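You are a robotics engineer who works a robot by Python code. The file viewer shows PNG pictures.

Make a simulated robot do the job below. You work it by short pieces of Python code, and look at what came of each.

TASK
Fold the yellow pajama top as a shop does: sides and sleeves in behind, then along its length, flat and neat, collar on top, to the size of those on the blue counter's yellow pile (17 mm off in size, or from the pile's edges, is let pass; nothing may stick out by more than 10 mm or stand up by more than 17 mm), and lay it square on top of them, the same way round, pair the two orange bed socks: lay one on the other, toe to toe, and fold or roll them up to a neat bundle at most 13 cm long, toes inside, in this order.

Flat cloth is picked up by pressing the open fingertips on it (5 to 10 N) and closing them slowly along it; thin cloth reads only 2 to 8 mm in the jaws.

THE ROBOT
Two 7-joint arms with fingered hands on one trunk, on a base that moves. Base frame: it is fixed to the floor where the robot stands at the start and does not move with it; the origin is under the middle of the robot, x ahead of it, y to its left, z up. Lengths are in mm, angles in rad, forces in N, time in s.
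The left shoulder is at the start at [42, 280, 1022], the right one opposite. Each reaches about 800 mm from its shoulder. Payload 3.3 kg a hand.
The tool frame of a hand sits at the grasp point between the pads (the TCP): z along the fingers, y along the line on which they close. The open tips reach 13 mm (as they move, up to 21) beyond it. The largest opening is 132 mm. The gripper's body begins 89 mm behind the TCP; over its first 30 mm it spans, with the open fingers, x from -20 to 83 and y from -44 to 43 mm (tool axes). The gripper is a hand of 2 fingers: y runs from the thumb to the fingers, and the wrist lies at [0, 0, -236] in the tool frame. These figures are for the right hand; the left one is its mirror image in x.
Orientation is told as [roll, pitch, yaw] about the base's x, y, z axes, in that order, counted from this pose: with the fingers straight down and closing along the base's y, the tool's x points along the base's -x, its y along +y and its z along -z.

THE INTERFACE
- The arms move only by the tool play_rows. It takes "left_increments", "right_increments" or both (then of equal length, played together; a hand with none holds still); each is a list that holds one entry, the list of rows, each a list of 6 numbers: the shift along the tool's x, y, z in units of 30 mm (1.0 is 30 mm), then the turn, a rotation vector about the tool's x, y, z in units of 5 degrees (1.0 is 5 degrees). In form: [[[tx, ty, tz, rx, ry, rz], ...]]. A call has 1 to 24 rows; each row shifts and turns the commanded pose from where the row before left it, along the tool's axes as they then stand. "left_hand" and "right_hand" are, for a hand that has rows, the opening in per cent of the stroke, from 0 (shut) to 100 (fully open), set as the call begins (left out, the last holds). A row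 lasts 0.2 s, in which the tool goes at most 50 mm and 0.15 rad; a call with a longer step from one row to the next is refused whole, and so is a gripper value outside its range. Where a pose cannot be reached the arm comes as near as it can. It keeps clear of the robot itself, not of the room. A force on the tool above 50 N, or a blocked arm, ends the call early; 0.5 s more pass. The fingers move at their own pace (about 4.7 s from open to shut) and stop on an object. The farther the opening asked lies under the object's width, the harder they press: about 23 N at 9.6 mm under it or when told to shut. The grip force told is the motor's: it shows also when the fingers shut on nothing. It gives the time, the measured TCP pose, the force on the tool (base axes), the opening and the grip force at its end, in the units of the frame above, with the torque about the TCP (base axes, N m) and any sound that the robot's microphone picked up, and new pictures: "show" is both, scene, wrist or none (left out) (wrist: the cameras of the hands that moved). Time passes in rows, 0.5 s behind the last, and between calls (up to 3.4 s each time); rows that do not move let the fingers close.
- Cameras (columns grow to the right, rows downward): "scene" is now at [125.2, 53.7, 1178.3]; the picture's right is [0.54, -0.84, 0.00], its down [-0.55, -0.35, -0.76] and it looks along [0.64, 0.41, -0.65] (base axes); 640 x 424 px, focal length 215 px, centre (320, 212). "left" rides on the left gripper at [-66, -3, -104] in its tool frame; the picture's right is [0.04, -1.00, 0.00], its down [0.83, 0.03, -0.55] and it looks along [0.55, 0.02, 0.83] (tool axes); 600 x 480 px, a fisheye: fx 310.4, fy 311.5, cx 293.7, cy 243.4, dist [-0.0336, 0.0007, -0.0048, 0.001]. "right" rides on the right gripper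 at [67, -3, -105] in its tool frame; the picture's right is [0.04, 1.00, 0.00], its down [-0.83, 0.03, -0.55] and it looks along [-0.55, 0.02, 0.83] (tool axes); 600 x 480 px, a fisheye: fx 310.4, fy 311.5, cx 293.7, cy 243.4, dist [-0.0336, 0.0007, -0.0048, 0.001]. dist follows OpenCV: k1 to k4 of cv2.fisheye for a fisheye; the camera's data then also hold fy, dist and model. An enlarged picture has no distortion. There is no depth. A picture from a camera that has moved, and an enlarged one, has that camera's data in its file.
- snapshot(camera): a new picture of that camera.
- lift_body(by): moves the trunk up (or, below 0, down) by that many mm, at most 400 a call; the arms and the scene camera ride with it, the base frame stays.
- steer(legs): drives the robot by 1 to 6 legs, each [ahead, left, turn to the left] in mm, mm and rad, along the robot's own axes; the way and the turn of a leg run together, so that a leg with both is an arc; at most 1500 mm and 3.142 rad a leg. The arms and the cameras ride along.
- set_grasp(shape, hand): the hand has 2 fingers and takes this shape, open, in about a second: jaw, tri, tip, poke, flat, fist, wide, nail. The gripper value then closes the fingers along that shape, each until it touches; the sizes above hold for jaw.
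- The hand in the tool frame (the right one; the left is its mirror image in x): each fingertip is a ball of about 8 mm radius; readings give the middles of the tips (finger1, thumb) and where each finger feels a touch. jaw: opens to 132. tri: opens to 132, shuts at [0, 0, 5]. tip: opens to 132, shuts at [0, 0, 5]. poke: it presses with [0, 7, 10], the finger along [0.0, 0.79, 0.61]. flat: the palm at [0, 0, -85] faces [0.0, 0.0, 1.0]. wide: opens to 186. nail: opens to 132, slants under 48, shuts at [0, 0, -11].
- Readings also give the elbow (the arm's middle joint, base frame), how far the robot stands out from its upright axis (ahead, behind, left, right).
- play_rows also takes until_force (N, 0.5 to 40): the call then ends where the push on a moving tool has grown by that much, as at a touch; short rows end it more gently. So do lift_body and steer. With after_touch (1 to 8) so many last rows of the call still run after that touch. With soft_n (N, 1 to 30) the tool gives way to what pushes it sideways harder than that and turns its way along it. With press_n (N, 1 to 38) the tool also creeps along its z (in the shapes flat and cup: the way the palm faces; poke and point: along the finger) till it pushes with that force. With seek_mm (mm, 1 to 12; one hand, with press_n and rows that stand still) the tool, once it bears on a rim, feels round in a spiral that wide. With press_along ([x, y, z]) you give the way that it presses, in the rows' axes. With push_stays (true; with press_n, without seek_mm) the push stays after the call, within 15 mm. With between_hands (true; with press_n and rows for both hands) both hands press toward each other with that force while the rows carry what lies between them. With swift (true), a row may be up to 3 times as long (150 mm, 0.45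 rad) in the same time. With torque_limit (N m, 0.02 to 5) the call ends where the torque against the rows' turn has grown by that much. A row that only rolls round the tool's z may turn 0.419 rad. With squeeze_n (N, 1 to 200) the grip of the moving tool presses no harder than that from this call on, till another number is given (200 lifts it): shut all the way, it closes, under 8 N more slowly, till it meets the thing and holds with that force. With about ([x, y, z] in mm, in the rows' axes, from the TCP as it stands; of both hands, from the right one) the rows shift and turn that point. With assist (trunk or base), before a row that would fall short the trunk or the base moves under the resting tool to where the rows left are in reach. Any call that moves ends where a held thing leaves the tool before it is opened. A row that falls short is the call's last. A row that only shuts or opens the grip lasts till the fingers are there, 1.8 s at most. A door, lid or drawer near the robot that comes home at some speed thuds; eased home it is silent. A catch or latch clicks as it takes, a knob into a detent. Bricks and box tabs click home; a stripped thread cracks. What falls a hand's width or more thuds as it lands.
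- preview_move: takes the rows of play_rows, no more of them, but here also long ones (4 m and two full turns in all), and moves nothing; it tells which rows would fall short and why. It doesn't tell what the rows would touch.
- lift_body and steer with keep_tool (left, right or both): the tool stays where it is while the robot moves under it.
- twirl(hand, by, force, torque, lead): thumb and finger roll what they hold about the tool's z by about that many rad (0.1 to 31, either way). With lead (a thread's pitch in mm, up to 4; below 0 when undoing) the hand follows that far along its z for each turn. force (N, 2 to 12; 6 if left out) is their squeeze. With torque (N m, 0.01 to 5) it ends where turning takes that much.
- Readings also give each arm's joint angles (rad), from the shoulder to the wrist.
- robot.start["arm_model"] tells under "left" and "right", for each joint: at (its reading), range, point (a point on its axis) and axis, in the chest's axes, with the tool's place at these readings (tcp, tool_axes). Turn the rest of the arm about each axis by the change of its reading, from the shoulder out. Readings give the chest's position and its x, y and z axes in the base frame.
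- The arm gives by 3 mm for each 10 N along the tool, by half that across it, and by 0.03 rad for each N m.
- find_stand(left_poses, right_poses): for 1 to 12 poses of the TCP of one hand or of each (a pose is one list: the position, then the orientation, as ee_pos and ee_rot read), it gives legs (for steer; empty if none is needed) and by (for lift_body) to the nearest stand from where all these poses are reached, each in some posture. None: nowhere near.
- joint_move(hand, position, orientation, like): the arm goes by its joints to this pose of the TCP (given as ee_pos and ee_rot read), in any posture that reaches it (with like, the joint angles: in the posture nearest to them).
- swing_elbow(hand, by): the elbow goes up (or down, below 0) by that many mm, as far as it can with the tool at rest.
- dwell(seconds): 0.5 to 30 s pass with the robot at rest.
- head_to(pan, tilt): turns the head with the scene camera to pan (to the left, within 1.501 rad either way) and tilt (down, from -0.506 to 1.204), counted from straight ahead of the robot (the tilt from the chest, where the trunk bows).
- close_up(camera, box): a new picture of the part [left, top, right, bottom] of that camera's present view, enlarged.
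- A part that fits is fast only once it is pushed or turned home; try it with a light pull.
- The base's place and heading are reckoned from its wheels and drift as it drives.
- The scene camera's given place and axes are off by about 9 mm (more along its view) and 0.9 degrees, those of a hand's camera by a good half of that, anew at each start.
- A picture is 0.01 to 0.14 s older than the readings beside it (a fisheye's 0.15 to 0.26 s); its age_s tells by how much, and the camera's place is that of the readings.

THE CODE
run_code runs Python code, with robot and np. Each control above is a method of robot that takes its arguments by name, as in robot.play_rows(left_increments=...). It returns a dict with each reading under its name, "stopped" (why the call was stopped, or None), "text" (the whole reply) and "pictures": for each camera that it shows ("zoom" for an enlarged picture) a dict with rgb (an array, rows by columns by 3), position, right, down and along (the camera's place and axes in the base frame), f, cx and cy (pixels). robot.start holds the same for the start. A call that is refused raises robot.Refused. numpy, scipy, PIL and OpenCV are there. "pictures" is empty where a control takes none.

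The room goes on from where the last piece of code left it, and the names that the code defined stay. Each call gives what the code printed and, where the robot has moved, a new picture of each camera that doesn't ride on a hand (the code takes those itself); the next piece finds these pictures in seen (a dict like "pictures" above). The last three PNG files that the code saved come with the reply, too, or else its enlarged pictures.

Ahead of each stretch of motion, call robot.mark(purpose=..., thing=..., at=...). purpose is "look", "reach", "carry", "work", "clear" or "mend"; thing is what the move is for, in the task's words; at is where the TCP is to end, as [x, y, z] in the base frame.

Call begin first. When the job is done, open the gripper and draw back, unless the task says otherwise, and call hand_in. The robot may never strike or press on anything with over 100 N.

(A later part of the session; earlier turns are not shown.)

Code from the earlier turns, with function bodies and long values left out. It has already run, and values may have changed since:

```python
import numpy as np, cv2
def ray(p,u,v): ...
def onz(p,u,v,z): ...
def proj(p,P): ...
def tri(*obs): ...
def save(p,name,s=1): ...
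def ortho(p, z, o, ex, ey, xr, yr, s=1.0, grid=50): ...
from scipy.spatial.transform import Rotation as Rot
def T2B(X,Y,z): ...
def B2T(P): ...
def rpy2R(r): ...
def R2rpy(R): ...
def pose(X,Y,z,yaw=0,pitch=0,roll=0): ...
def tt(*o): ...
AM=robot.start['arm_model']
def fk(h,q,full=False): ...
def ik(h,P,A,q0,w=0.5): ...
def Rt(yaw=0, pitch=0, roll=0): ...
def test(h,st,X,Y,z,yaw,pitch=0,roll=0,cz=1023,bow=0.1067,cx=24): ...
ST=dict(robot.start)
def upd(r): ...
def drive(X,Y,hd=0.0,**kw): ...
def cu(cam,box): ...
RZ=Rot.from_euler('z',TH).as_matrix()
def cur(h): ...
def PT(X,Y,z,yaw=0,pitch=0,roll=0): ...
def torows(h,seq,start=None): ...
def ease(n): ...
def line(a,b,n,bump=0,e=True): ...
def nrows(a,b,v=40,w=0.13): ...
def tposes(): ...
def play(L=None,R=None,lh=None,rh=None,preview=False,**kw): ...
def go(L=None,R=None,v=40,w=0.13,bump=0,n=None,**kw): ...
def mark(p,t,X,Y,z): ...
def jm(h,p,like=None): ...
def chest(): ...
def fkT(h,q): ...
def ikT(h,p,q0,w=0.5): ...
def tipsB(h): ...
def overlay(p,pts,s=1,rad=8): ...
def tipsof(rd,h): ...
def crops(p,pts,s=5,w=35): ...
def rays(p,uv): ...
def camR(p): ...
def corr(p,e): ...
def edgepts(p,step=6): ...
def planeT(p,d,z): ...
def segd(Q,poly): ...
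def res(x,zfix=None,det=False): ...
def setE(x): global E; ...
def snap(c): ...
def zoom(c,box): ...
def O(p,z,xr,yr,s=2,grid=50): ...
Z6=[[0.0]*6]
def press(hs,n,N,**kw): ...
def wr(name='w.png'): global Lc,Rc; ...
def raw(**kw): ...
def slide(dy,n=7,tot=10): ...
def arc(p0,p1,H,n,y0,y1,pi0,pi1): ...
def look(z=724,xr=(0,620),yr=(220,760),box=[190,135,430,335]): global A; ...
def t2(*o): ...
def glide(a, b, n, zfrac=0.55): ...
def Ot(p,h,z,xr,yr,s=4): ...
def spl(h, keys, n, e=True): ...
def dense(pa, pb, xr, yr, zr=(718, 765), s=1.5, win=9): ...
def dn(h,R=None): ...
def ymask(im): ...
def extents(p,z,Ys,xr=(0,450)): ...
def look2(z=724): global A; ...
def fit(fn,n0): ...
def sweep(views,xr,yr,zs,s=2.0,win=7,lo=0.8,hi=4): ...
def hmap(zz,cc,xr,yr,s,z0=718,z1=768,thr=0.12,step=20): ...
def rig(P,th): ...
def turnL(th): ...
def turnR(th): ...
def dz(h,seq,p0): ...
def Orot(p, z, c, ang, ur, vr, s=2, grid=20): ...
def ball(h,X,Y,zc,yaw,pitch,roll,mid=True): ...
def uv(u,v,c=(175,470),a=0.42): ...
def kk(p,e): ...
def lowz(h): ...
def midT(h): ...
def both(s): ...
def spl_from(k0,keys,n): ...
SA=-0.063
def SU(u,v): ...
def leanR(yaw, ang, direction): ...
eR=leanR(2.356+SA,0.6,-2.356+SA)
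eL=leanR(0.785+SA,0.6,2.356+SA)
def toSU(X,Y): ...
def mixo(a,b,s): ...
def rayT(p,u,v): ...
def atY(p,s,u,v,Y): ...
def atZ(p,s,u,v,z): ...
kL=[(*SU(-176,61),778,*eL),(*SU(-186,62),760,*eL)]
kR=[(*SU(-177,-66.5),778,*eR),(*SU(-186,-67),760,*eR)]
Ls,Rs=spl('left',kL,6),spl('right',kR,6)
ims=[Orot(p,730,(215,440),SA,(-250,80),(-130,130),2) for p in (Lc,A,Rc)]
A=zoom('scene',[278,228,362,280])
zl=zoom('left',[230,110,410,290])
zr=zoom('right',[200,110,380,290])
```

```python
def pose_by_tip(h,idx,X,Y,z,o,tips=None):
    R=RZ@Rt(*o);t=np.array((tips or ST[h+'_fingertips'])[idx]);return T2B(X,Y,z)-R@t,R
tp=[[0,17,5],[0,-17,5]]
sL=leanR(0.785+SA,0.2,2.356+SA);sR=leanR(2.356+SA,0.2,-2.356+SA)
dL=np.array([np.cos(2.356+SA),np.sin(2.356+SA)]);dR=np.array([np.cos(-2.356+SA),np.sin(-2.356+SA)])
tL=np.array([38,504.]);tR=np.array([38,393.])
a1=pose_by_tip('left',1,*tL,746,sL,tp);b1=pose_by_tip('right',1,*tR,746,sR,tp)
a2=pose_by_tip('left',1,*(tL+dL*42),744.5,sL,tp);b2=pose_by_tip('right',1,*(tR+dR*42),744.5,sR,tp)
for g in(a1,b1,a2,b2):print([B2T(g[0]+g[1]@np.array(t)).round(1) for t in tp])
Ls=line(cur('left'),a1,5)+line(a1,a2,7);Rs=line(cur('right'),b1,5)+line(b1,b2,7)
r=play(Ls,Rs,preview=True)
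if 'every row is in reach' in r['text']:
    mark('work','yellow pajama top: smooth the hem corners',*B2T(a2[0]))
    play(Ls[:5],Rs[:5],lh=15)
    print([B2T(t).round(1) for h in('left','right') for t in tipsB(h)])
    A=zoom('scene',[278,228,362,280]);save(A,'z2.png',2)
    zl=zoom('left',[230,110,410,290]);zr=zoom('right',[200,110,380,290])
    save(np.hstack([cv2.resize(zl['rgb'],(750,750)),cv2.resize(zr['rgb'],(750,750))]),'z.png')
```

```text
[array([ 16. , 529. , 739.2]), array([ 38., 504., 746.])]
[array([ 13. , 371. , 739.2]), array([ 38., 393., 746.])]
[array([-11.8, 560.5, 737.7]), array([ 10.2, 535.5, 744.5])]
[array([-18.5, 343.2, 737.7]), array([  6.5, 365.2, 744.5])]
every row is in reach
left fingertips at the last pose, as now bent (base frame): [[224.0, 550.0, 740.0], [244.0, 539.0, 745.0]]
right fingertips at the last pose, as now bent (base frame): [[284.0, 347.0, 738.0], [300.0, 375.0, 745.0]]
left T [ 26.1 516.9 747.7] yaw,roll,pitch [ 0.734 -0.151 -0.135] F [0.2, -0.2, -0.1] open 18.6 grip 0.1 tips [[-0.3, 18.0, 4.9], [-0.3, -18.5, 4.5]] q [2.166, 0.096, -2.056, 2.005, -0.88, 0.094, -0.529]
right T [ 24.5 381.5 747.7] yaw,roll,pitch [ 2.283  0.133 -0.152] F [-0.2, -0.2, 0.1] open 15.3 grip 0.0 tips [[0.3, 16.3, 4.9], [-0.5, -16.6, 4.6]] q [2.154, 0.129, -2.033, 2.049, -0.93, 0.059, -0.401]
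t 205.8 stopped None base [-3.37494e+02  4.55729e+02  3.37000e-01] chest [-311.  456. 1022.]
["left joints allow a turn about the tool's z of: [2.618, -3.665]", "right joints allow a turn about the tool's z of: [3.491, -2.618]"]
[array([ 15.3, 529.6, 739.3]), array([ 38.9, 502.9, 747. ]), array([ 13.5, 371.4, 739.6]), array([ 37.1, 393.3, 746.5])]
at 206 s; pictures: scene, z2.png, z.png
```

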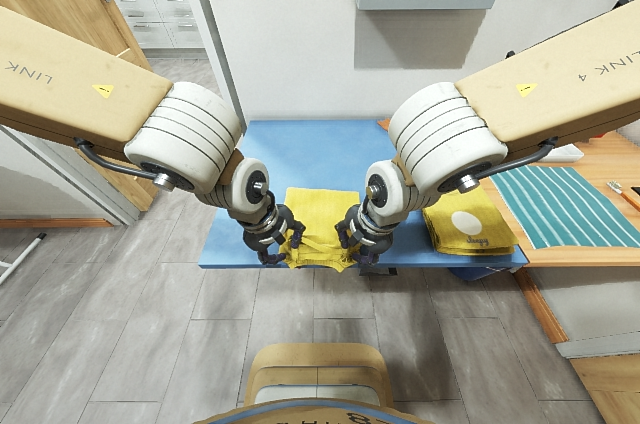

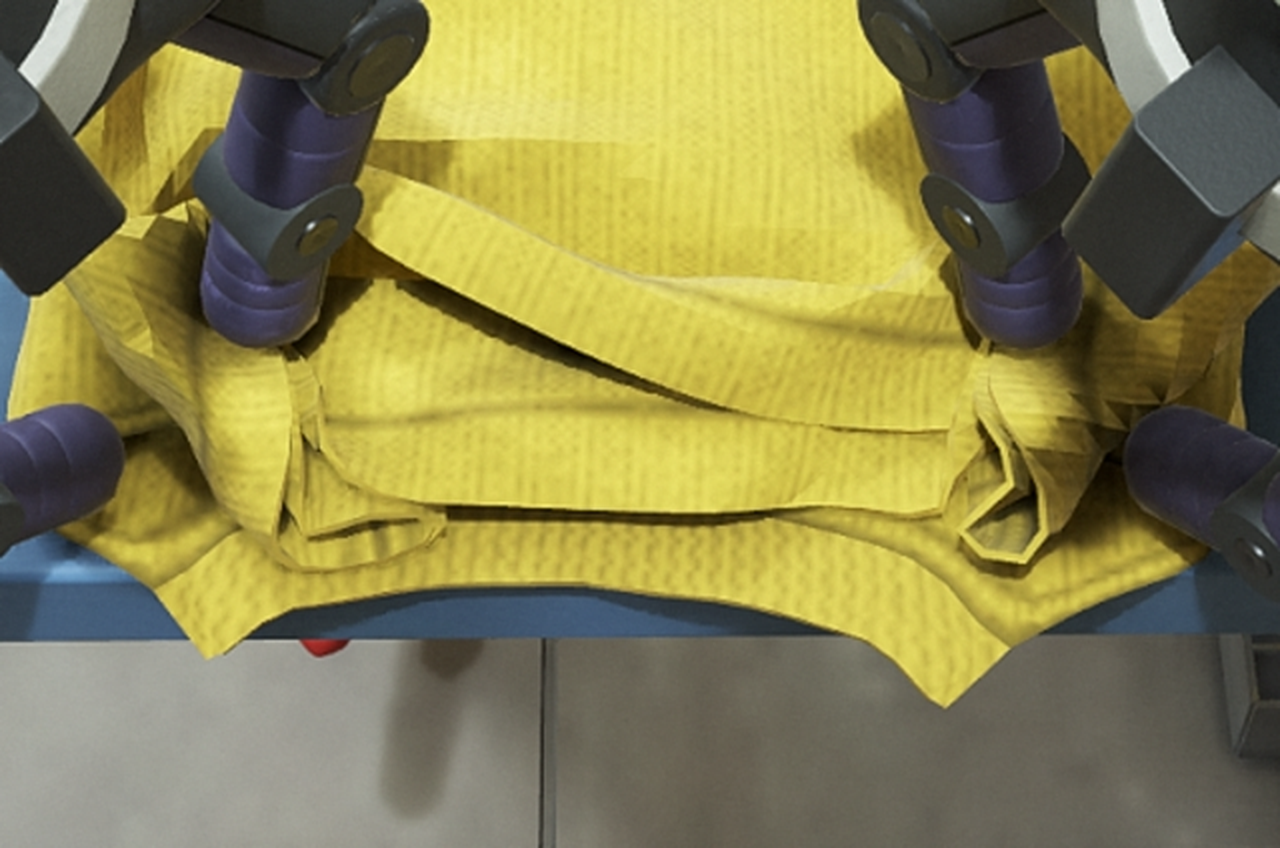

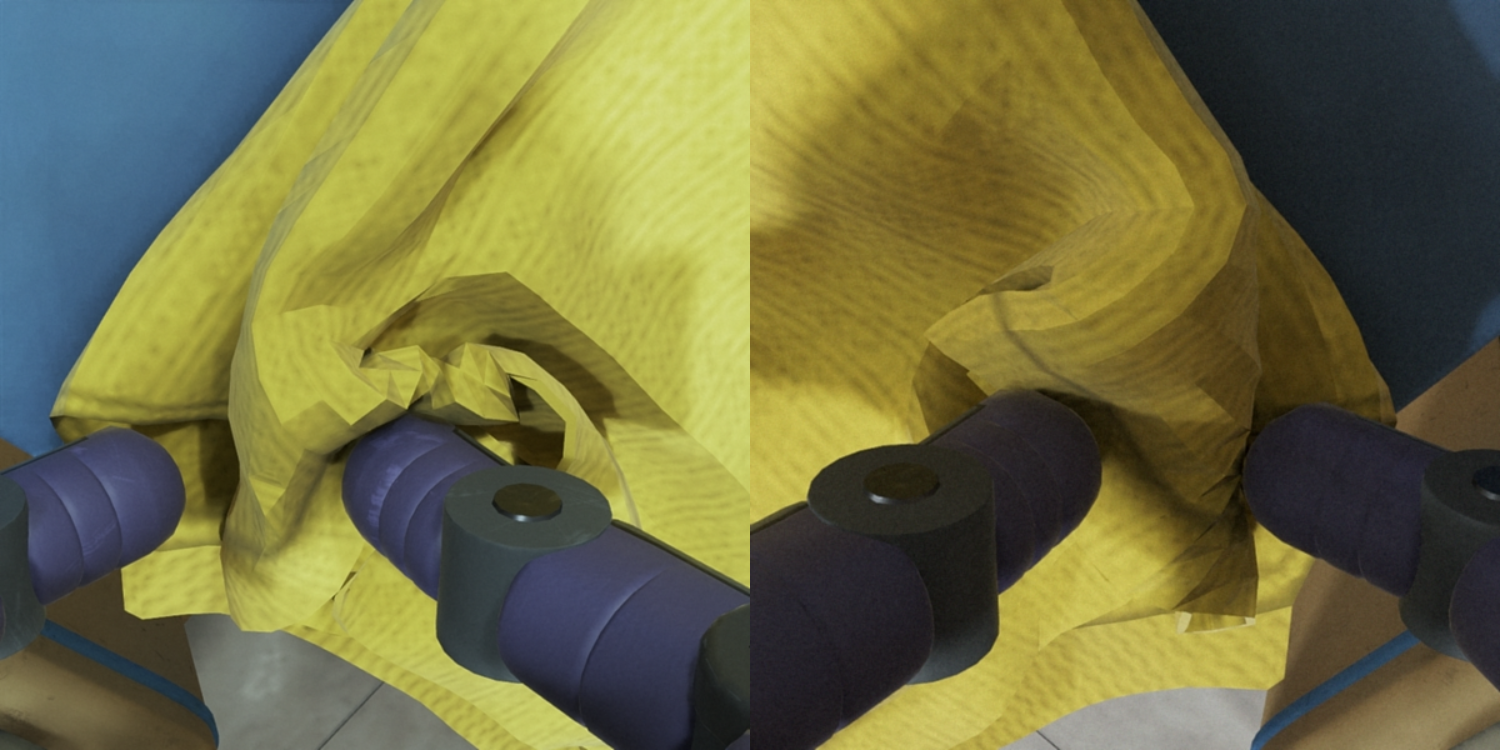

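```python
play(Ls[5:],Rs[5:])
print([B2T(t).round(1) for h in('left','right') for t in tipsB(h)])
A=zoom('scene',[270,222,370,284]);save(A,'z2.png',2)
zl=zoom('left',[230,90,450,310]);zr=zoom('right',[160,90,380,310])
save(np.hstack([cv2.resize(zl['rgb'],(750,750)),cv2.resize(zr['rgb'],(750,750))]),'z.png')
```

```text
left T [ -1.  549.2 746.5] yaw,roll,pitch [ 0.734 -0.152 -0.136] F [0.2, -0.1, 0.0] open 18.6 grip 0.0 tips [[-0.3, 18.0, 4.9], [-0.3, -18.5, 4.5]] q [2.178, 0.19, -2.063, 2.192, -0.887, 0.009, -0.475]
right T [ -7.  354.4 745.7] yaw,roll,pitch [ 2.283  0.134 -0.154] F [-0.2, 0.0, -0.1] open 15.3 grip 0.0 tips [[0.3, 16.3, 4.9], [-0.5, -16.6, 4.6]] q [2.176, 0.195, -2.051, 2.239, -0.922, -0.026, -0.314]
t 207.8 stopped None base [-3.37494e+02  4.55729e+02  3.37000e-01] chest [-311.  456. 1024.]
["left joints allow a turn about the tool's z of: [2.618, -3.491]", "right joints allow a turn about the tool's z of: [3.316, -2.618]"]
[array([-11.8, 561.9, 738.1]), array([ 11.8, 535.2, 745.8]), array([-18. , 344.3, 737.6]), array([  5.6, 366.2, 744.6])]
at 208 s; pictures: scene, z2.png, z.png
```

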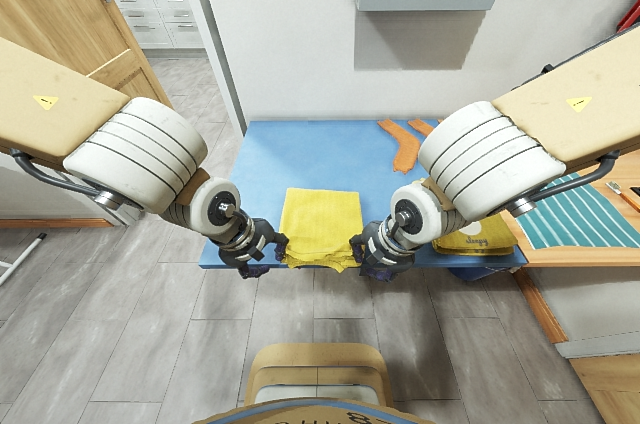

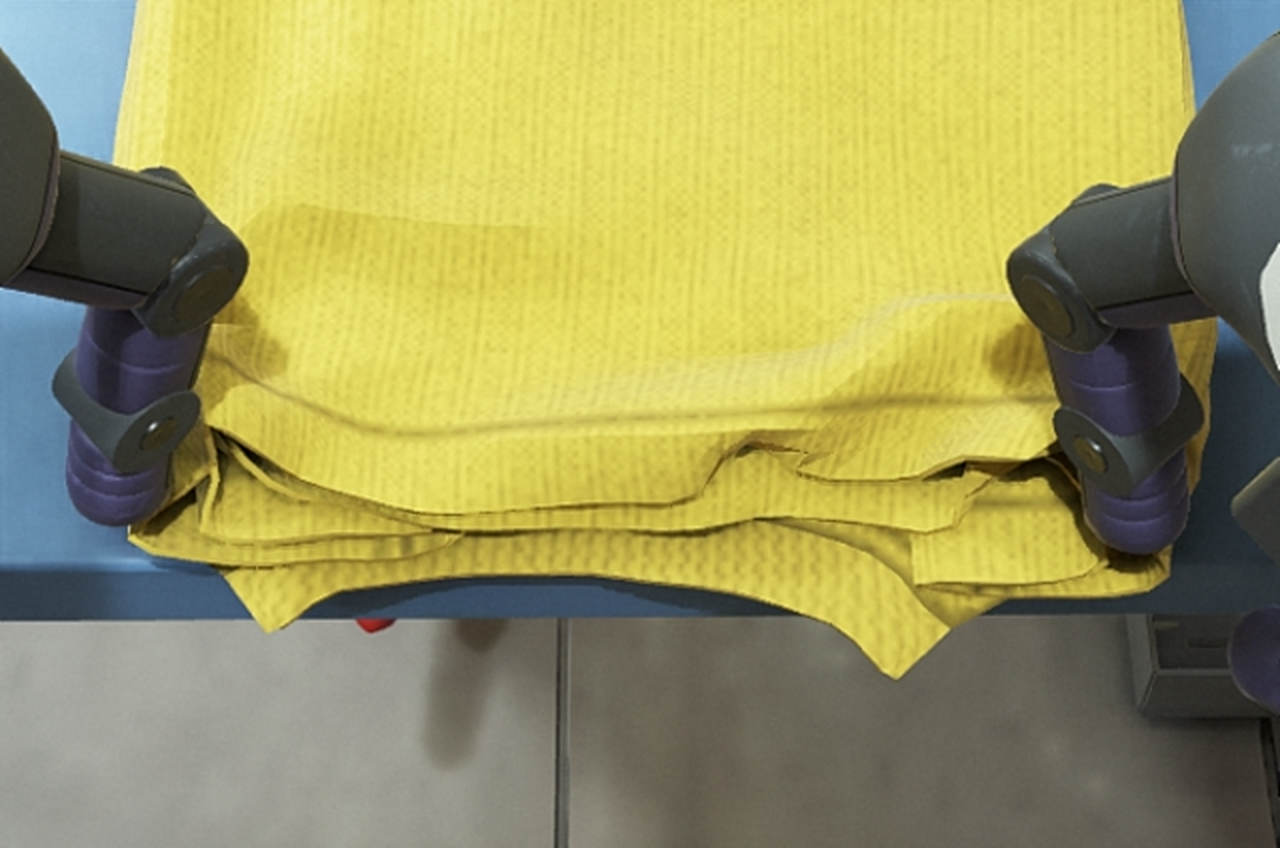

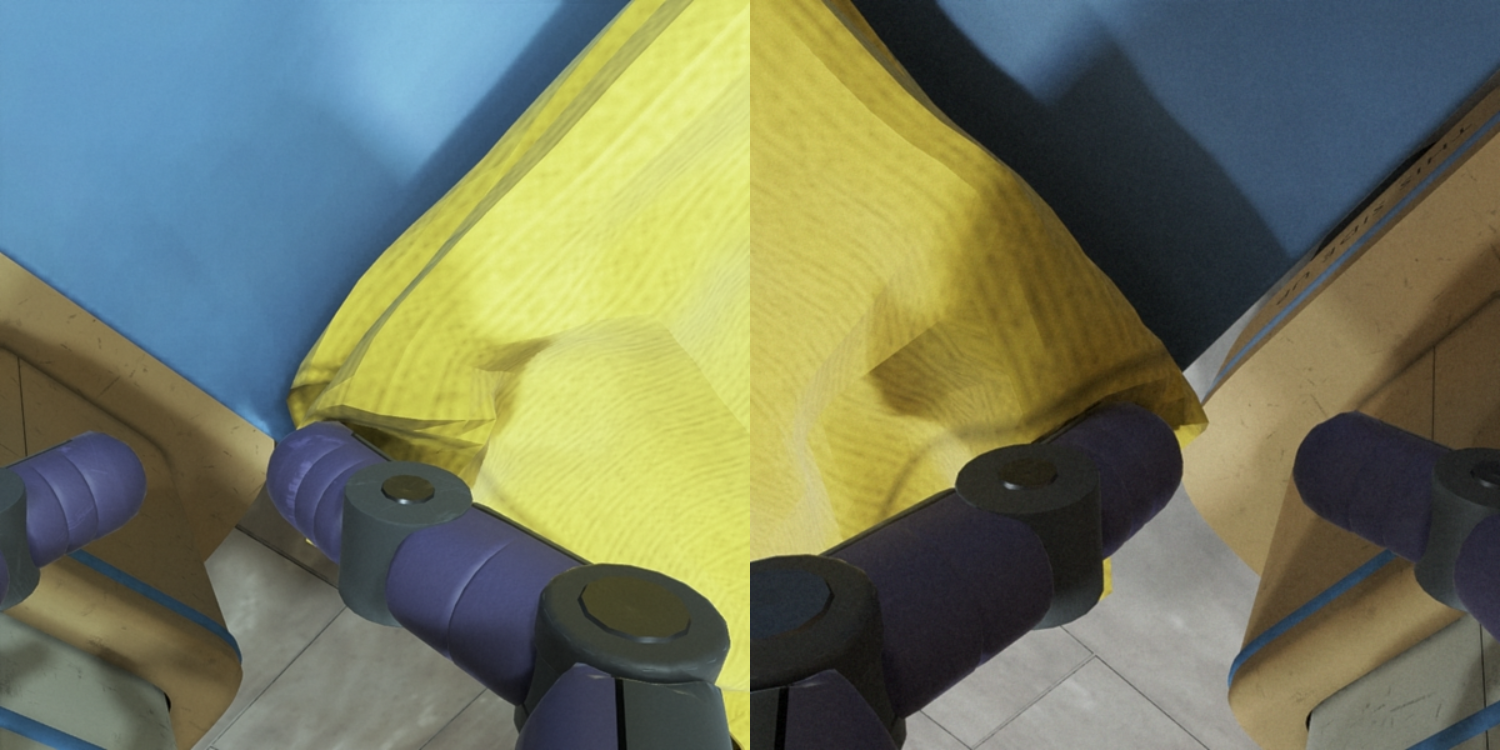

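```python
tposes();wr()
A=zoom('scene',[250,170,390,290]);save(A,'z2.png',1.3)
ims=[Orot(p,732,(215,440),SA,(-250,40),(-130,130),2) for p in (Lc,A,Rc)]
save(np.hstack(ims),'o2.png')
```

```text
left T [ -1.  549.2 746.5] yaw,roll,pitch [ 0.734 -0.152 -0.136] F [0.2, -0.1, 0.0] open 18.6 grip 0.0 tips [[-0.3, 18.0, 4.9], [-0.3, -18.5, 4.5]] q [2.178, 0.19, -2.063, 2.192, -0.887, 0.009, -0.475]
right T [ -7.  354.4 745.7] yaw,roll,pitch [ 2.283  0.134 -0.154] F [-0.2, 0.0, -0.1] open 15.3 grip 0.0 tips [[0.3, 16.3, 4.9], [-0.5, -16.6, 4.6]] q [2.176, 0.195, -2.051, 2.239, -0.922, -0.026, -0.314]
t 207.8 stopped None base [-3.37494e+02  4.55729e+02  3.37000e-01] chest [-311.  456. 1024.]
at 212 s; pictures: w.png, z2.png, o2.png
```

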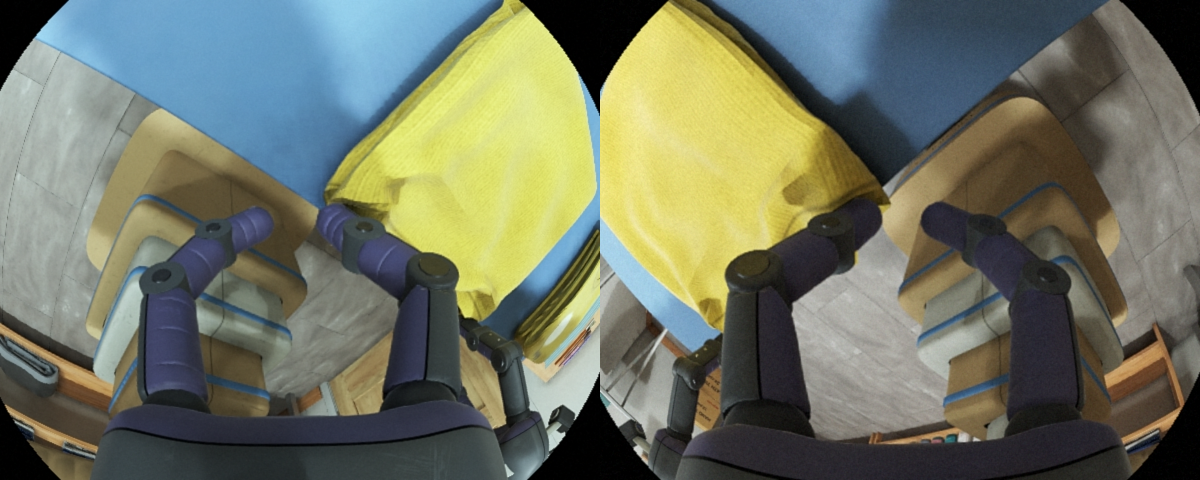

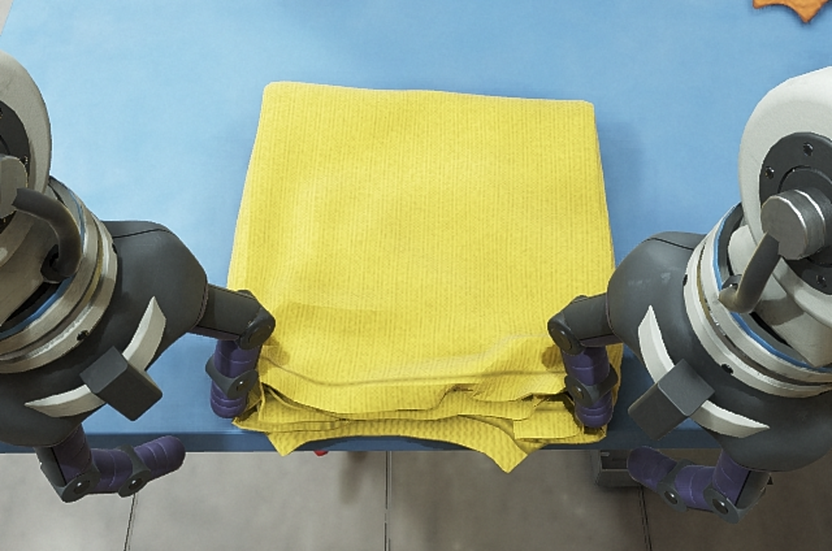

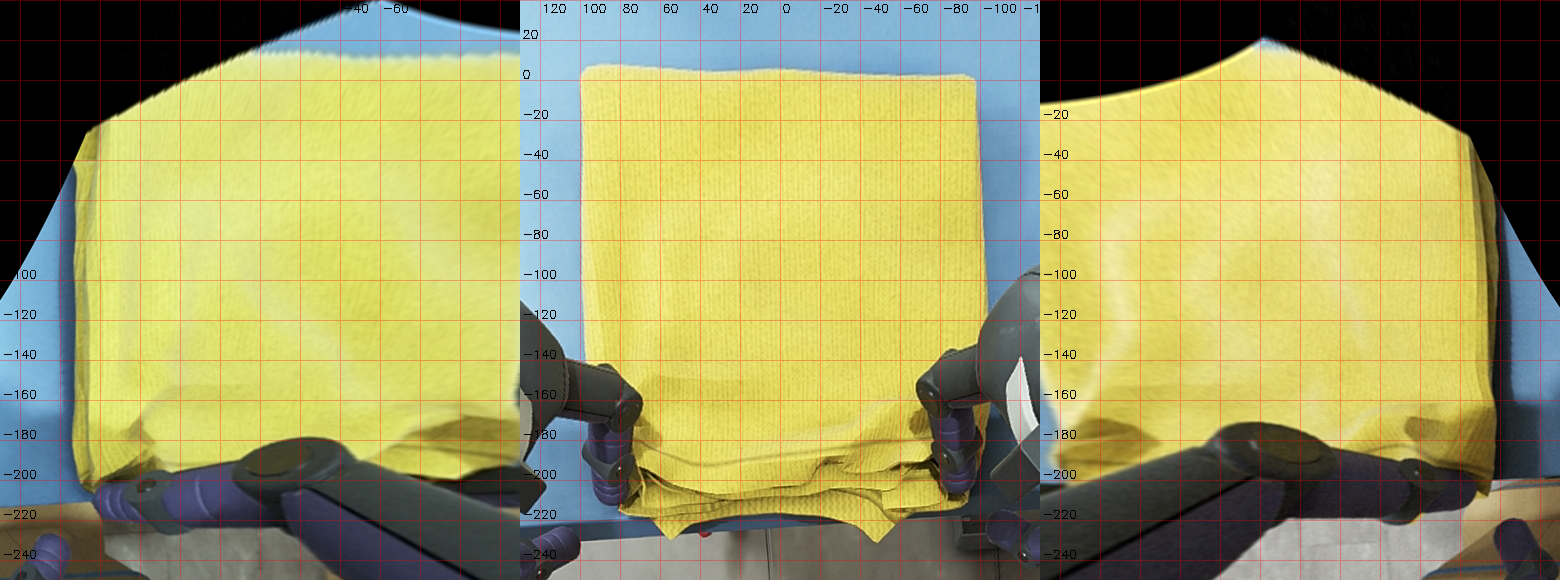

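```python
def ikS(h,st,X,Y,z,yaw,pitch,roll,q0,cz=1023,bow=0.1067,cx=26):
    C=Rot.from_euler('y',bow).as_matrix();c=np.array([st[0]+cx,st[1],cz])
    P=C.T@(np.array([X,Y,z])-c);A_=C.T@Rt(yaw,pitch,roll)
    q,e=ik(h,P,A_,np.array(q0),0.3);return q,e
q00=ST['left_joint angles']
for s in(0.35,0.6,0.8):
  for b in(-337,-400,-460):
    q=q00;out=[]
    for pitch in(-0.4,-0.8,-1.2,-1.5):
        q,e=ikS('left',(b,0),-5,62,727,np.pi/2,pitch,-s,q)
    print('grasp s',s,'b',b,q.round(2),round(e,1))
for s in(0.35,0.6,0.8):
  for b in(-140,-180):
    q=q00
    for X,z,pitch in((60,930,-0.1),(130,880,0.3),(195,785,0.55),(195,785,0.8),(195,785,1.0)):
        q,e=ikS('left',(b,0),X,62,z,np.pi/2,pitch,-s,q);print('lay s',s,'b',b,X,z,pitch,q.round(2),round(e,1))
```

```text
grasp s 0.35 b -337 [ 1.55 -0.14 -2.55  2.17 -0.39 -1.99 -0.28] 62.3
grasp s 0.35 b -400 [ 1.53 -0.11 -2.55  2.05 -0.55 -1.99 -0.11] 20.9
grasp s 0.35 b -460 [ 1.55 -0.11 -2.55  1.9  -0.79 -1.9   0.14] 0.0
grasp s 0.6 b -337 [ 0.25  0.65 -1.59  2.16  0.97 -0.13 -2.98] 0.0
grasp s 0.6 b -400 [ 0.77  0.58 -2.04  2.02  1.25 -0.32 -2.68] 0.0
grasp s 0.6 b -460 [ 1.02  0.52 -2.18  1.85  1.22 -0.43 -2.37] 0.0
grasp s 0.8 b -337 [ 0.69  0.75 -2.03  2.13  1.04 -0.1  -2.68] 0.0
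grasp s 0.8 b -400 [ 0.92  0.7  -2.11  1.99  1.02 -0.17 -2.42] 0.0
grasp s 0.8 b -460 [ 1.07  0.65 -2.13  1.81  0.95 -0.19 -2.18] 0.0
lay s 0.35 b -140 60 930 -0.1 [ 2.95  0.4  -1.89  2.49 -0.41  0.51  0.88] 2.6
lay s 0.35 b -140 130 880 0.3 [ 2.54  0.33 -2.19  2.09 -0.38  0.75  0.51] 0.0
lay s 0.35 b -140 195 785 0.55 [ 2.15  0.15 -2.39  1.58 -0.32  1.    0.3 ] 0.0
lay s 0.35 b -140 195 785 0.8 [ 1.99  0.09 -2.41  1.3  -0.3   1.32  0.32] 0.0
lay s 0.35 b -140 195 785 1.0 [ 1.85  0.02 -2.42  1.05 -0.28  1.59  0.36] 0.0
lay s 0.35 b -180 60 930 -0.1 [ 2.61  0.45 -1.64  2.4  -0.8   0.51  0.72] 0.0
lay s 0.35 b -180 130 880 0.3 [ 2.33  0.37 -1.94  1.9  -0.78  0.8   0.29] 0.0
lay s 0.35 b -180 195 785 0.55 [ 2.04  0.1  -2.28  1.31 -0.64  1.12  0.03] 0.0
lay s 0.35 b -180 195 785 0.8 [ 1.91 -0.04 -2.44  0.96 -0.53  1.52  0.08] 0.0
lay s 0.35 b -180 195 785 1.0 [ 1.72 -0.14 -2.54  0.58 -0.36  1.87  0.23] 0.0
lay s 0.6 b -140 60 930 -0.1 [ 2.95  0.51 -2.13  2.49 -0.22  0.42  0.69] 34.0
lay s 0.6 b -140 130 880 0.3 [ 2.54  0.5  -2.34  2.22 -0.17  0.58  0.47] 0.0
lay s 0.6 b -140 195 785 0.55 [ 2.11  0.34 -2.44  1.72 -0.1   0.85  0.34] 0.0
lay s 0.6 b -140 195 785 0.8 [ 1.95  0.31 -2.38  1.48 -0.1   1.13  0.44] 0.0
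lay s 0.6 b -140 195 785 1.0 [ 1.81  0.28 -2.31  1.29 -0.12  1.35  0.52] 0.0
lay s 0.6 b -180 60 930 -0.1 [ 2.95  0.51 -2.28  2.49 -0.17  0.35  0.57] 9.8
lay s 0.6 b -180 130 880 0.3 [ 2.52  0.43 -2.42  2.06 -0.1   0.68  0.43] 0.0
lay s 0.6 b -180 195 785 0.55 [ 2.07  0.28 -2.47  1.51 -0.04  0.99  0.36] 0.0
lay s 0.6 b -180 195 785 0.8 [ 1.89  0.24 -2.38  1.23 -0.06  1.29  0.46] 0.0
lay s 0.6 b -180 195 785 1.0 [ 1.74  0.18 -2.31  0.99 -0.1   1.53  0.53] 0.0
lay s 0.8 b -140 60 930 -0.1 [ 2.93  0.58 -2.41  2.49  0.    0.37  0.46] 53.9
lay s 0.8 b -140 130 880 0.3 [ 2.55  0.58 -2.55  2.3   0.06  0.46  0.38] 0.0
lay s 0.8 b -140 195 785 0.55 [ 2.08  0.44 -2.54  1.8   0.15  0.74  0.36] 0.0
lay s 0.8 b -140 195 785 0.8 [ 1.93  0.44 -2.45  1.6   0.15  0.99  0.53] 0.0
lay s 0.8 b -140 195 785 1.0 [ 1.79  0.43 -2.34  1.44  0.14  1.18  0.67] 0.0
lay s 0.8 b -180 60 930 -0.1 [ 2.89  0.6  -2.48  2.49  0.    0.3   0.36] 26.2
lay s 0.8 b -180 130 880 0.3 [ 2.49  0.54 -2.54  2.14  0.08  0.57  0.37] 0.0
lay s 0.8 b -180 195 785 0.55 [ 2.02  0.41 -2.5   1.59  0.15  0.87  0.39] 0.0
lay s 0.8 b -180 195 785 0.8 [ 1.85  0.39 -2.38  1.37  0.13  1.14  0.55] 0.0
lay s 0.8 b -180 195 785 1.0 [ 1.71  0.36 -2.26  1.19  0.09  1.34  0.66] 0.0
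at 212 s; pictures: none, as the robot has not moved
```

```python
def track(h,keys,q0,n=25,verbose=False):
    # keys: (baseX,baseY,X,Y,z,yaw,pitch,roll)
    K=np.array(keys,float);q=np.array(q0);out=[];worst=0;lo,hi=np.array(AM[h]['range']).T;mm=9;jump=0
    for a,b in zip(K[:-1],K[1:]):
        for s in np.arange(1,n+1)/n:
            k=a+(b-a)*s;qn,e=ikS(h,k[:2],*k[2:],q);jump=max(jump,np.abs(qn-q).max());q=qn;worst=max(worst,e);mm=min(mm,np.minimum(q-lo,hi-q).min())
        out.append((q.round(2),round(e,1)))
    return out,round(worst,1),round(mm,2),round(jump,2)
for s in(0.2,0.4,0.6,0.8):
  for b in(-400,-460,-520):
   for pg in(-1.2,-1.45):
    o,w,mm,j=track('left',[(-337,0,-1,93,746,0.734,-0.136,-0.152),(-337,0,40,45,742,1.57,-0.4,-0.4),(b,0,-30,70,760,1.57,-0.8,-s),(b,0,-5,62,727,1.57,pg,-s)],q00,12)
    print(s,b,pg,o[-1],'worst',w,'margin',mm,'jump',j)
```

```text
0.2 -400 -1.2 (array([ 1.87, -0.38, -2.47,  2.09, -1.45, -1.14,  1.1 ]), np.float64(73.0)) worst 73.0 margin 0.02 jump 0.16
0.2 -400 -1.45 (array([ 1.53, -0.12, -2.55,  2.05, -0.17, -1.99, -0.44]), np.float64(19.2)) worst 102.9 margin 0.02 jump 1.56
0.2 -460 -1.2 (array([ 1.81, -0.38, -2.52,  1.94, -1.45, -1.18,  1.06]), np.float64(31.3)) worst 31.3 margin 0.02 jump 0.09
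0.2 -460 -1.45 (array([ 1.3 ,  0.07, -2.09,  1.86, -1.14, -1.96,  0.03]), np.float64(0.0)) worst 52.2 margin 0.02 jump 1.15
0.2 -520 -1.2 (array([ 1.73, -0.09, -2.33,  1.83, -1.06, -1.33,  0.33]), np.float64(0.0)) worst 0.0 margin 0.24 jump 0.06
0.2 -520 -1.45 (array([ 1.46, -0.1 , -2.28,  1.63, -1.34, -1.71,  0.46]), np.float64(0.0)) worst 0.0 margin 0.08 jump 0.1
0.4 -400 -1.2 (array([ 1.52,  0.13, -2.25,  2.24, -0.92, -1.78,  0.01]), np.float64(0.0)) worst 31.9 margin 0.02 jump 1.48
0.4 -400 -1.45 (array([ 1.54, -0.09, -2.55,  2.1 , -0.65, -1.99, -0.02]), np.float64(10.6)) worst 41.9 margin 0.02 jump 1.48
0.4 -460 -1.2 (array([ 1.23,  0.34, -2.33,  2.04,  1.45, -1.02, -2.39]), np.float64(0.0)) worst 0.0 margin 0.02 jump 0.74
0.4 -460 -1.45 (array([ 1.58, -0.11, -2.55,  1.93, -0.93, -1.86,  0.3 ]), np.float64(0.0)) worst 2.2 margin 0.02 jump 0.45
0.4 -520 -1.2 (array([ 1.59,  0.27, -2.55,  1.88,  0.88, -1.08, -1.51]), np.float64(0.0)) worst 0.0 margin 0.02 jump 0.18
0.4 -520 -1.45 (array([ 1.28,  0.22, -2.52,  1.65,  1.45, -0.91, -2.12]), np.float64(0.0)) worst 0.0 margin 0.02 jump 0.3
0.6 -400 -1.2 (array([ 0.69,  0.69, -1.72,  2.23,  0.86, -0.65, -2.52]), np.float64(0.0)) worst 0.0 margin 0.04 jump 0.24
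0.6 -400 -1.45 (array([ 0.55,  0.65, -1.7 ,  2.08,  0.97, -0.32, -2.72]), np.float64(0.0)) worst 0.0 margin 0.04 jump 0.38
0.6 -460 -1.2 (array([ 1.2 ,  0.62, -2.14,  2.05,  0.86, -0.7 , -2.05]), np.float64(0.0)) worst 0.0 margin 0.23 jump 0.12
0.6 -460 -1.45 (array([ 1.01,  0.55, -2.13,  1.89,  1.14, -0.46, -2.36]), np.float64(0.0)) worst 0.0 margin 0.23 jump 0.21
0.6 -520 -1.2 (array([ 1.41,  0.54, -2.25,  1.85,  0.69, -0.65, -1.66]), np.float64(0.0)) worst 0.0 margin 0.29 jump 0.09
0.6 -520 -1.45 (array([ 1.22,  0.47, -2.27,  1.69,  1.06, -0.52, -2.01]), np.float64(0.0)) worst 0.0 margin 0.29 jump 0.13
0.8 -400 -1.2 (array([ 1.01,  0.8 , -2.  ,  2.16,  0.7 , -0.41, -2.13]), np.float64(0.0)) worst 0.0 margin 0.11 jump 0.17
0.8 -400 -1.45 (array([ 0.87,  0.75, -1.99,  2.03,  0.9 , -0.2 , -2.41]), np.float64(0.0)) worst 0.0 margin 0.11 jump 0.17
0.8 -460 -1.2 (array([ 1.24,  0.73, -2.11,  1.97,  0.63, -0.37, -1.85]), np.float64(0.0)) worst 0.0 margin 0.24 jump 0.13
0.8 -460 -1.45 (array([ 1.08,  0.67, -2.11,  1.84,  0.88, -0.22, -2.14]), np.float64(0.0)) worst 0.0 margin 0.24 jump 0.13
0.8 -520 -1.2 (array([ 1.36,  0.64, -2.15,  1.74,  0.56, -0.28, -1.62]), np.float64(0.0)) worst 0.0 margin 0.29 jump 0.12
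0.8 -520 -1.45 (array([ 1.21,  0.58, -2.16,  1.62,  0.83, -0.19, -1.89]), np.float64(0.0)) worst 0.0 margin 0.29 jump 0.12
at 212 s; pictures: none, as the robot has not moved
```

```python
oSL=(1.571+SA,0,-0.35);oSR=(1.571+SA,0,0.35)
sl=ball('left',*SU(-128,50),742,*oSL);sr=ball('right',*SU(-128,-55),742,*oSR)
pl,pr=B2T(sl[0]),B2T(sr[0])
kL=[(4,546,772,0.85,-0.12,-0.18),(55,515,785,1.3,-0.04,-0.3),(*pl[:2],pl[2]+12,*oSL),(*pl,*oSL)]
kR=[(-2,357,772,2.16,-0.13,0.16),(50,378,785,1.7,-0.04,0.3),(*pr[:2],pr[2]+12,*oSR),(*pr,*oSR)]
kL=[k+(t,) for k,t in zip(kL,(0.22,0.6,0.88,1))];kR=[k+(t,) for k,t in zip(kR,(0.22,0.6,0.88,1))]
Ls,Rs=fit(lambda n:(spl('left',kL,n),spl('right',kR,n)),10);print(len(Ls))
r=play(Ls,Rs,preview=True)
if 'every row is in reach' in r['text']:
    mark('reach','yellow pajama top',*pl)
    k=len(Ls)//2
    play(Ls,Rs);wr()
    A=zoom('scene',[250,170,390,290]);save(A,'z2.png',1.3)
    ims=[Orot(p,730,(215,440),SA,(-250,40),(-130,130),2) for p in (Lc,A,Rc)]
    save(np.hstack(ims),'o2.png')
```

```text
13
every row is in reach
left fingertips at the last pose, as now bent (base frame): [[318.0, 522.0, 741.0], [353.0, 532.0, 742.0]]
right fingertips at the last pose, as now bent (base frame): [[349.0, 422.0, 742.0], [381.0, 431.0, 741.0]]
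left T [ 90.2 498.4 746.5] yaw,roll,pitch [ 1.509e+00 -3.430e-01  1.000e-03] F [0.3, 0.1, 0.8] open 18.6 grip 0.1 tips [[-0.3, 18.0, 4.9], [-0.3, -18.5, 4.5]] q [1.983, 0.209, -2.012, 1.621, -0.822, 0.318, -0.126]
right T [ 84.5 390.9 746.2] yaw,roll,pitch [1.502 0.352 0.005] F [-0.4, -0.4, 0.3] open 15.0 grip 0.1 tips [[0.3, 16.3, 4.9], [0.5, -16.4, 5.0]] q [1.986, 0.291, -2.016, 1.695, -0.824, 0.302, -0.016]
t 215.3 stopped None base [-3.37494e+02  4.55729e+02  3.37000e-01] chest [-310.  456. 1025.]
["left joints allow a turn about the tool's z of: [3.142, -3.316]", "right joints allow a turn about the tool's z of: [3.142, -3.142]"]
at 216 s; pictures: scene, w.png, z2.png, o2.png
```

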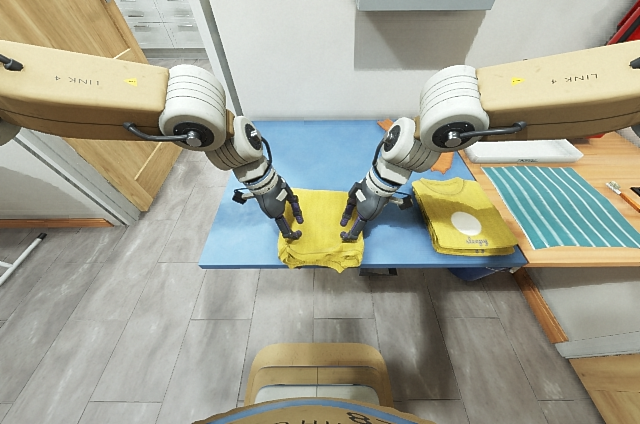

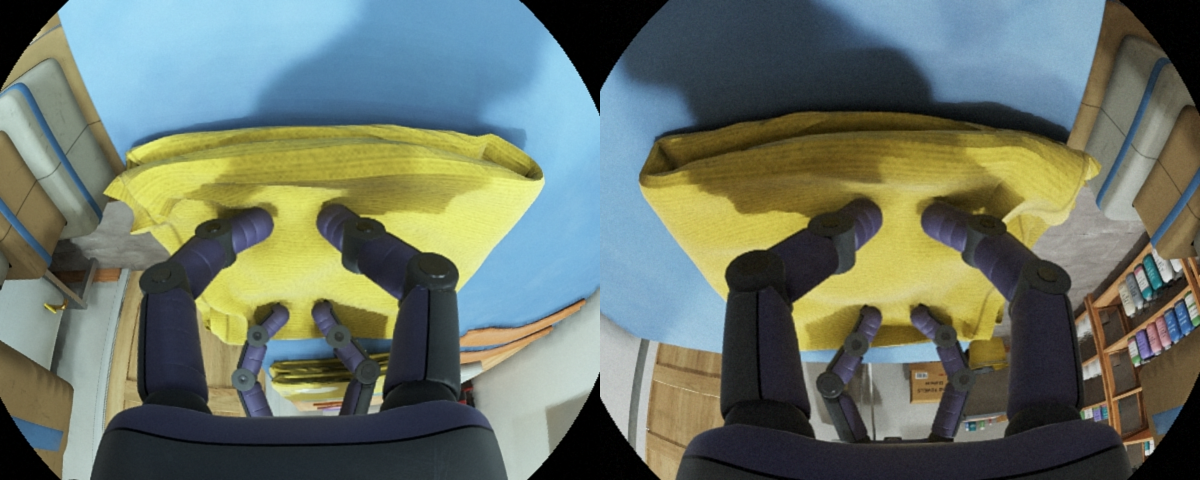

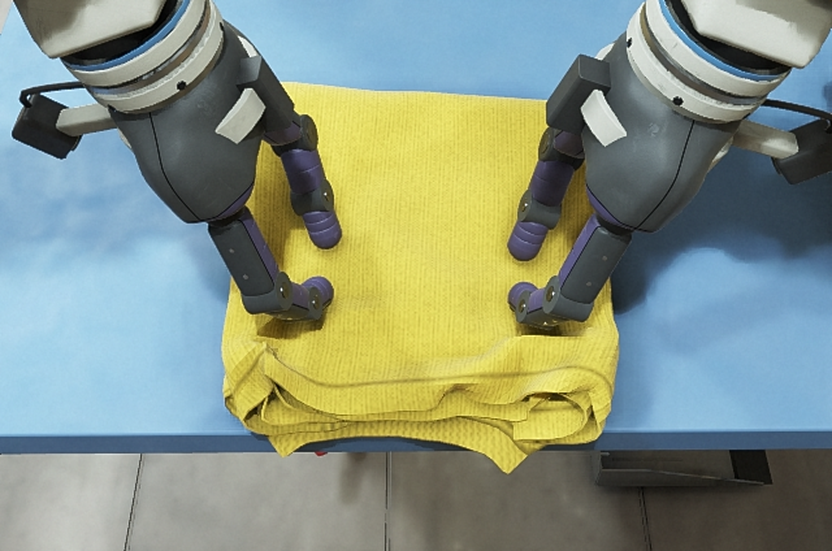

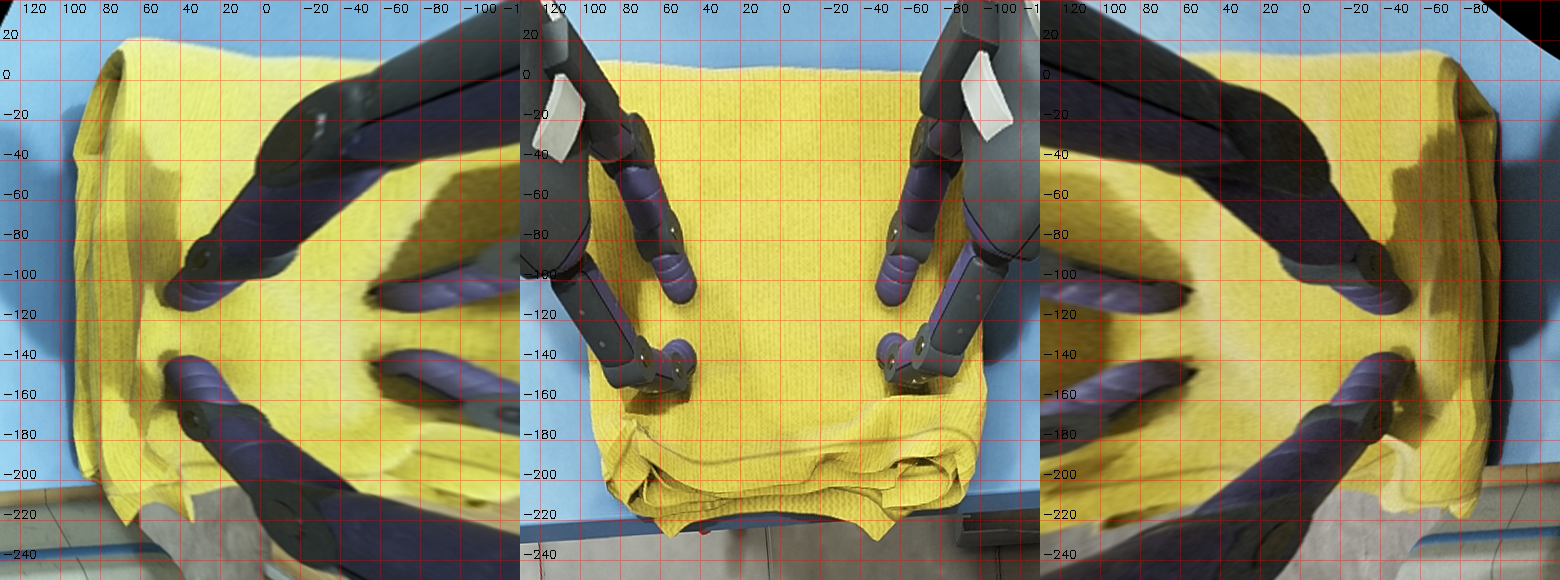

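```python
mark('work','yellow pajama top: slide it to the edge',35,500,742)
r=press(['left','right'],5,3.5)
print([B2T(t).round(1) for h in('left','right') for t in tipsB(h)])
def shifted(h,dX,dY,dz=0,dyaw=0):
    P,R=cur(h);return P+T2B(dX,dY,dz)-T2B(0,0,0),Rot.from_euler('z',dyaw).as_matrix()@R
Ls=line(cur('left'),shifted('left',-53,4,0,0.06),9);Rs=line(cur('right'),shifted('right',-47,4,0,0.06),9)
play(Ls,Rs,press_n=3.5)
print([B2T(t).round(1) for h in('left','right') for t in tipsB(h)])
wr()
A=zoom('scene',[250,180,390,300]);save(A,'z2.png',1.3)
ims=[O(p,728,(-80,210),(320,580),2,20) for p in (Lc,A,Rc)]
save(np.hstack(ims),'o2.png')
```

```text
left T [ 90.  498.2 743.6] yaw,roll,pitch [ 1.509e+00 -3.430e-01  1.000e-03] F [0.6, 0.1, 1.0] open 19.5 grip 4.1 tips [[0.0, 13.2, 3.9], [0.1, -16.3, 3.5]] q [1.976, 0.208, -2.016, 1.62, -0.82, 0.312, -0.127]
right T [ 84.3 391.5 743.6] yaw,roll,pitch [1.501 0.352 0.002] F [0.5, -0.7, 2.7] open 15.3 grip 0.1 tips [[0.3, 16.3, 4.9], [0.5, -16.4, 5.0]] q [1.979, 0.29, -2.018, 1.693, -0.82, 0.295, -0.017]
t 217.1 stopped None base [-3.37494e+02  4.55729e+02  3.37000e-01] chest [-311.  456. 1025.]
["left joints allow a turn about the tool's z of: [3.142, -3.316]", "right joints allow a turn about the tool's z of: [3.142, -3.142]"]
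[array([ 76.8, 497.6, 739.7]), array([106.2, 496. , 740.7]), array([ 68. , 394. , 739.3]), array([100.6, 391.7, 738.3])]
left T [ 37.4 501.2 741.5] yaw,roll,pitch [ 1.568 -0.346 -0.026] F [1.0, 0.3, 3.7] open 15.3 grip 0.5 tips [[0.0, 13.6, 3.7], [0.1, -16.3, 3.5]] q [1.976, 0.279, -1.958, 1.906, -0.845, 0.127, 0.079]
right T [ 36.8 396.3 743.4] yaw,roll,pitch [1.57  0.347 0.021] F [0.7, -0.1, 2.5] open 15.0 grip 0.0 tips [[0.0, 15.6, 5.7], [0.5, -16.4, 5.0]] q [1.988, 0.319, -1.979, 1.894, -0.833, 0.199, 0.051]
t 219.5 stopped None base [-3.37494e+02  4.55729e+02  3.37000e-01] chest [-311.  456. 1025.]
["left joints allow a turn about the tool's z of: [3.316, -2.967]", "right joints allow a turn about the tool's z of: [3.142, -3.142]"]
[array([ 23.9, 500. , 737.7]), array([ 53.8, 499.9, 738.7]), array([ 21.1, 398.3, 738.4]), array([ 53.1, 397.5, 738.2])]
at 220 s; pictures: scene, w.png, z2.png, o2.png
```

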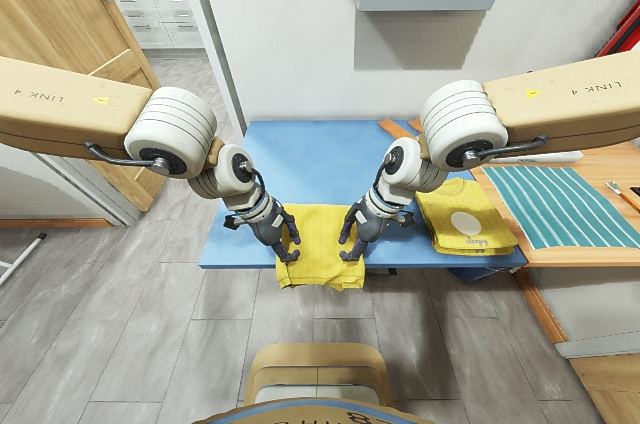

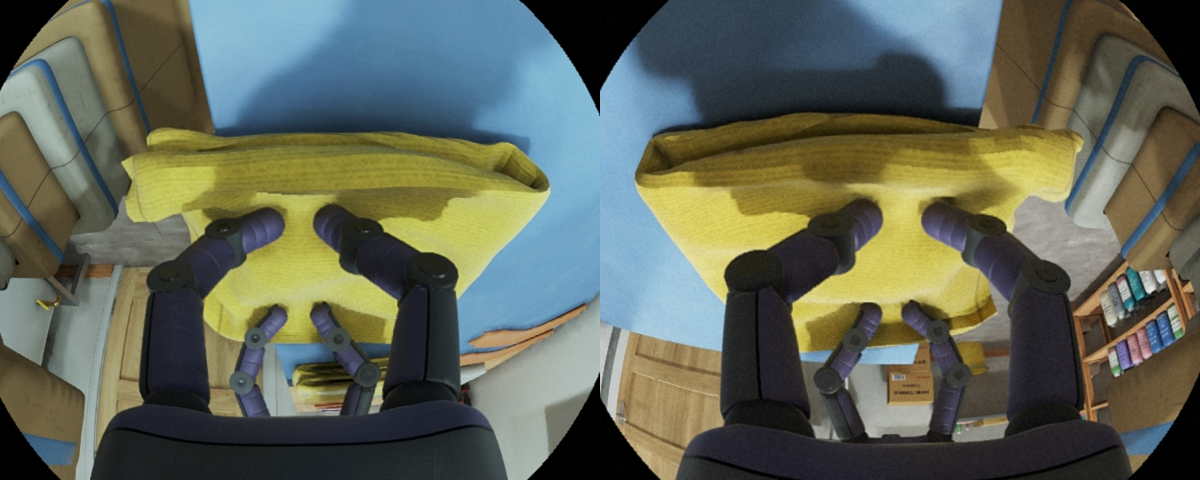

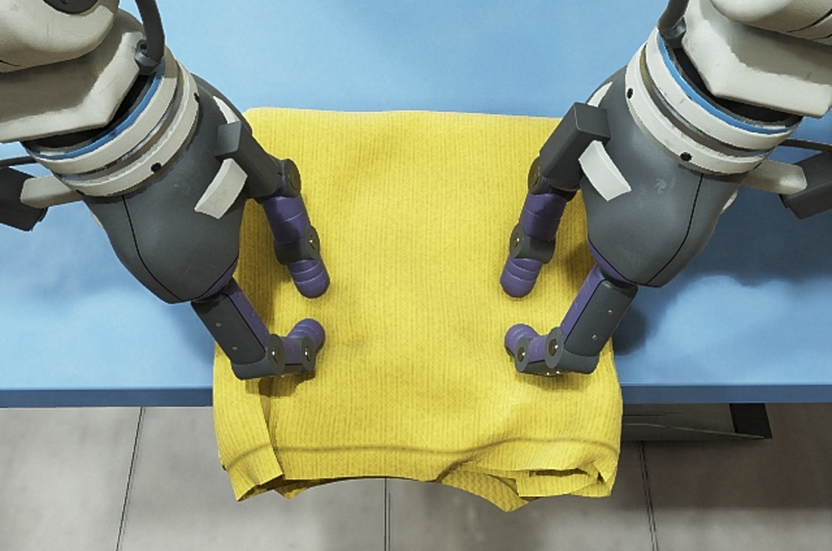

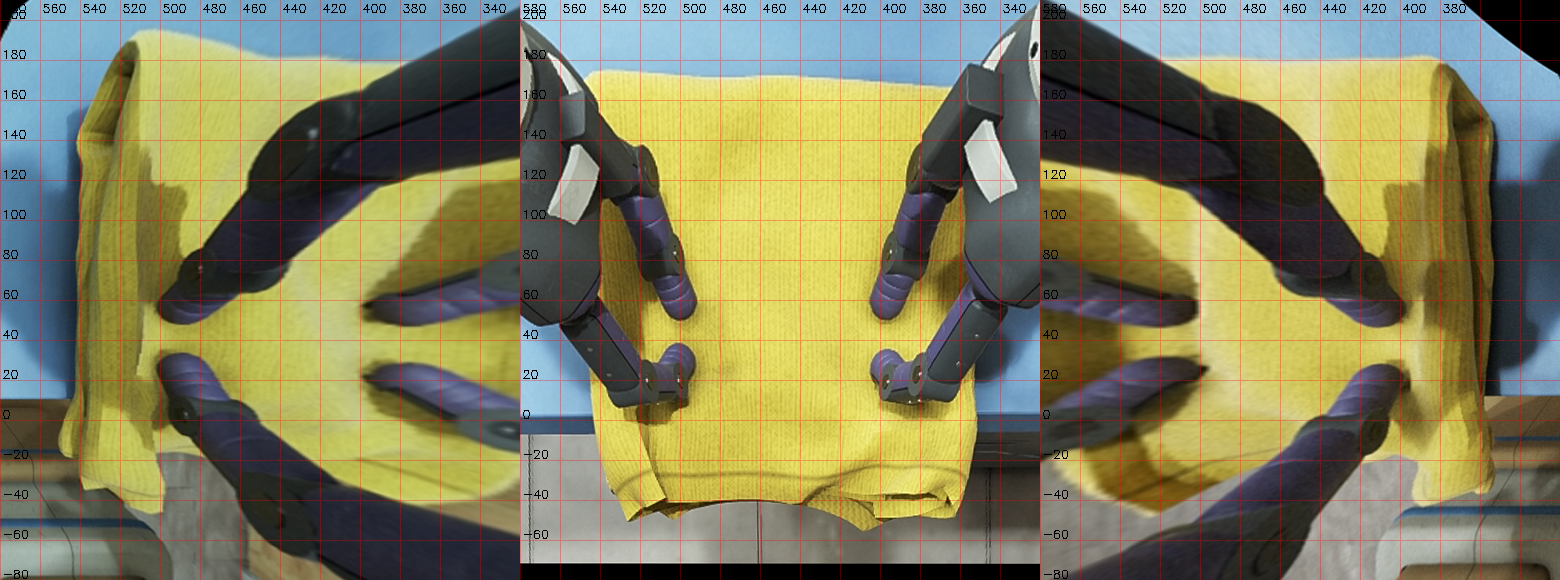

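```python
zl=zoom('left',[100,100,260,250]);zr=zoom('right',[350,90,510,240])
save(np.hstack([cv2.resize(zl['rgb'],(750,703)),cv2.resize(zr['rgb'],(750,703))]),'z.png')
A=zoom('scene',[270,255,372,300]);save(A,'z2.png',2)
print(zl['rgb'].shape,zr['rgb'].shape,A['rgb'].shape)
```

```text
(600, 600, 3) (600, 600, 3) (424, 640, 3)
at 221 s; pictures: z.png, z2.png
```

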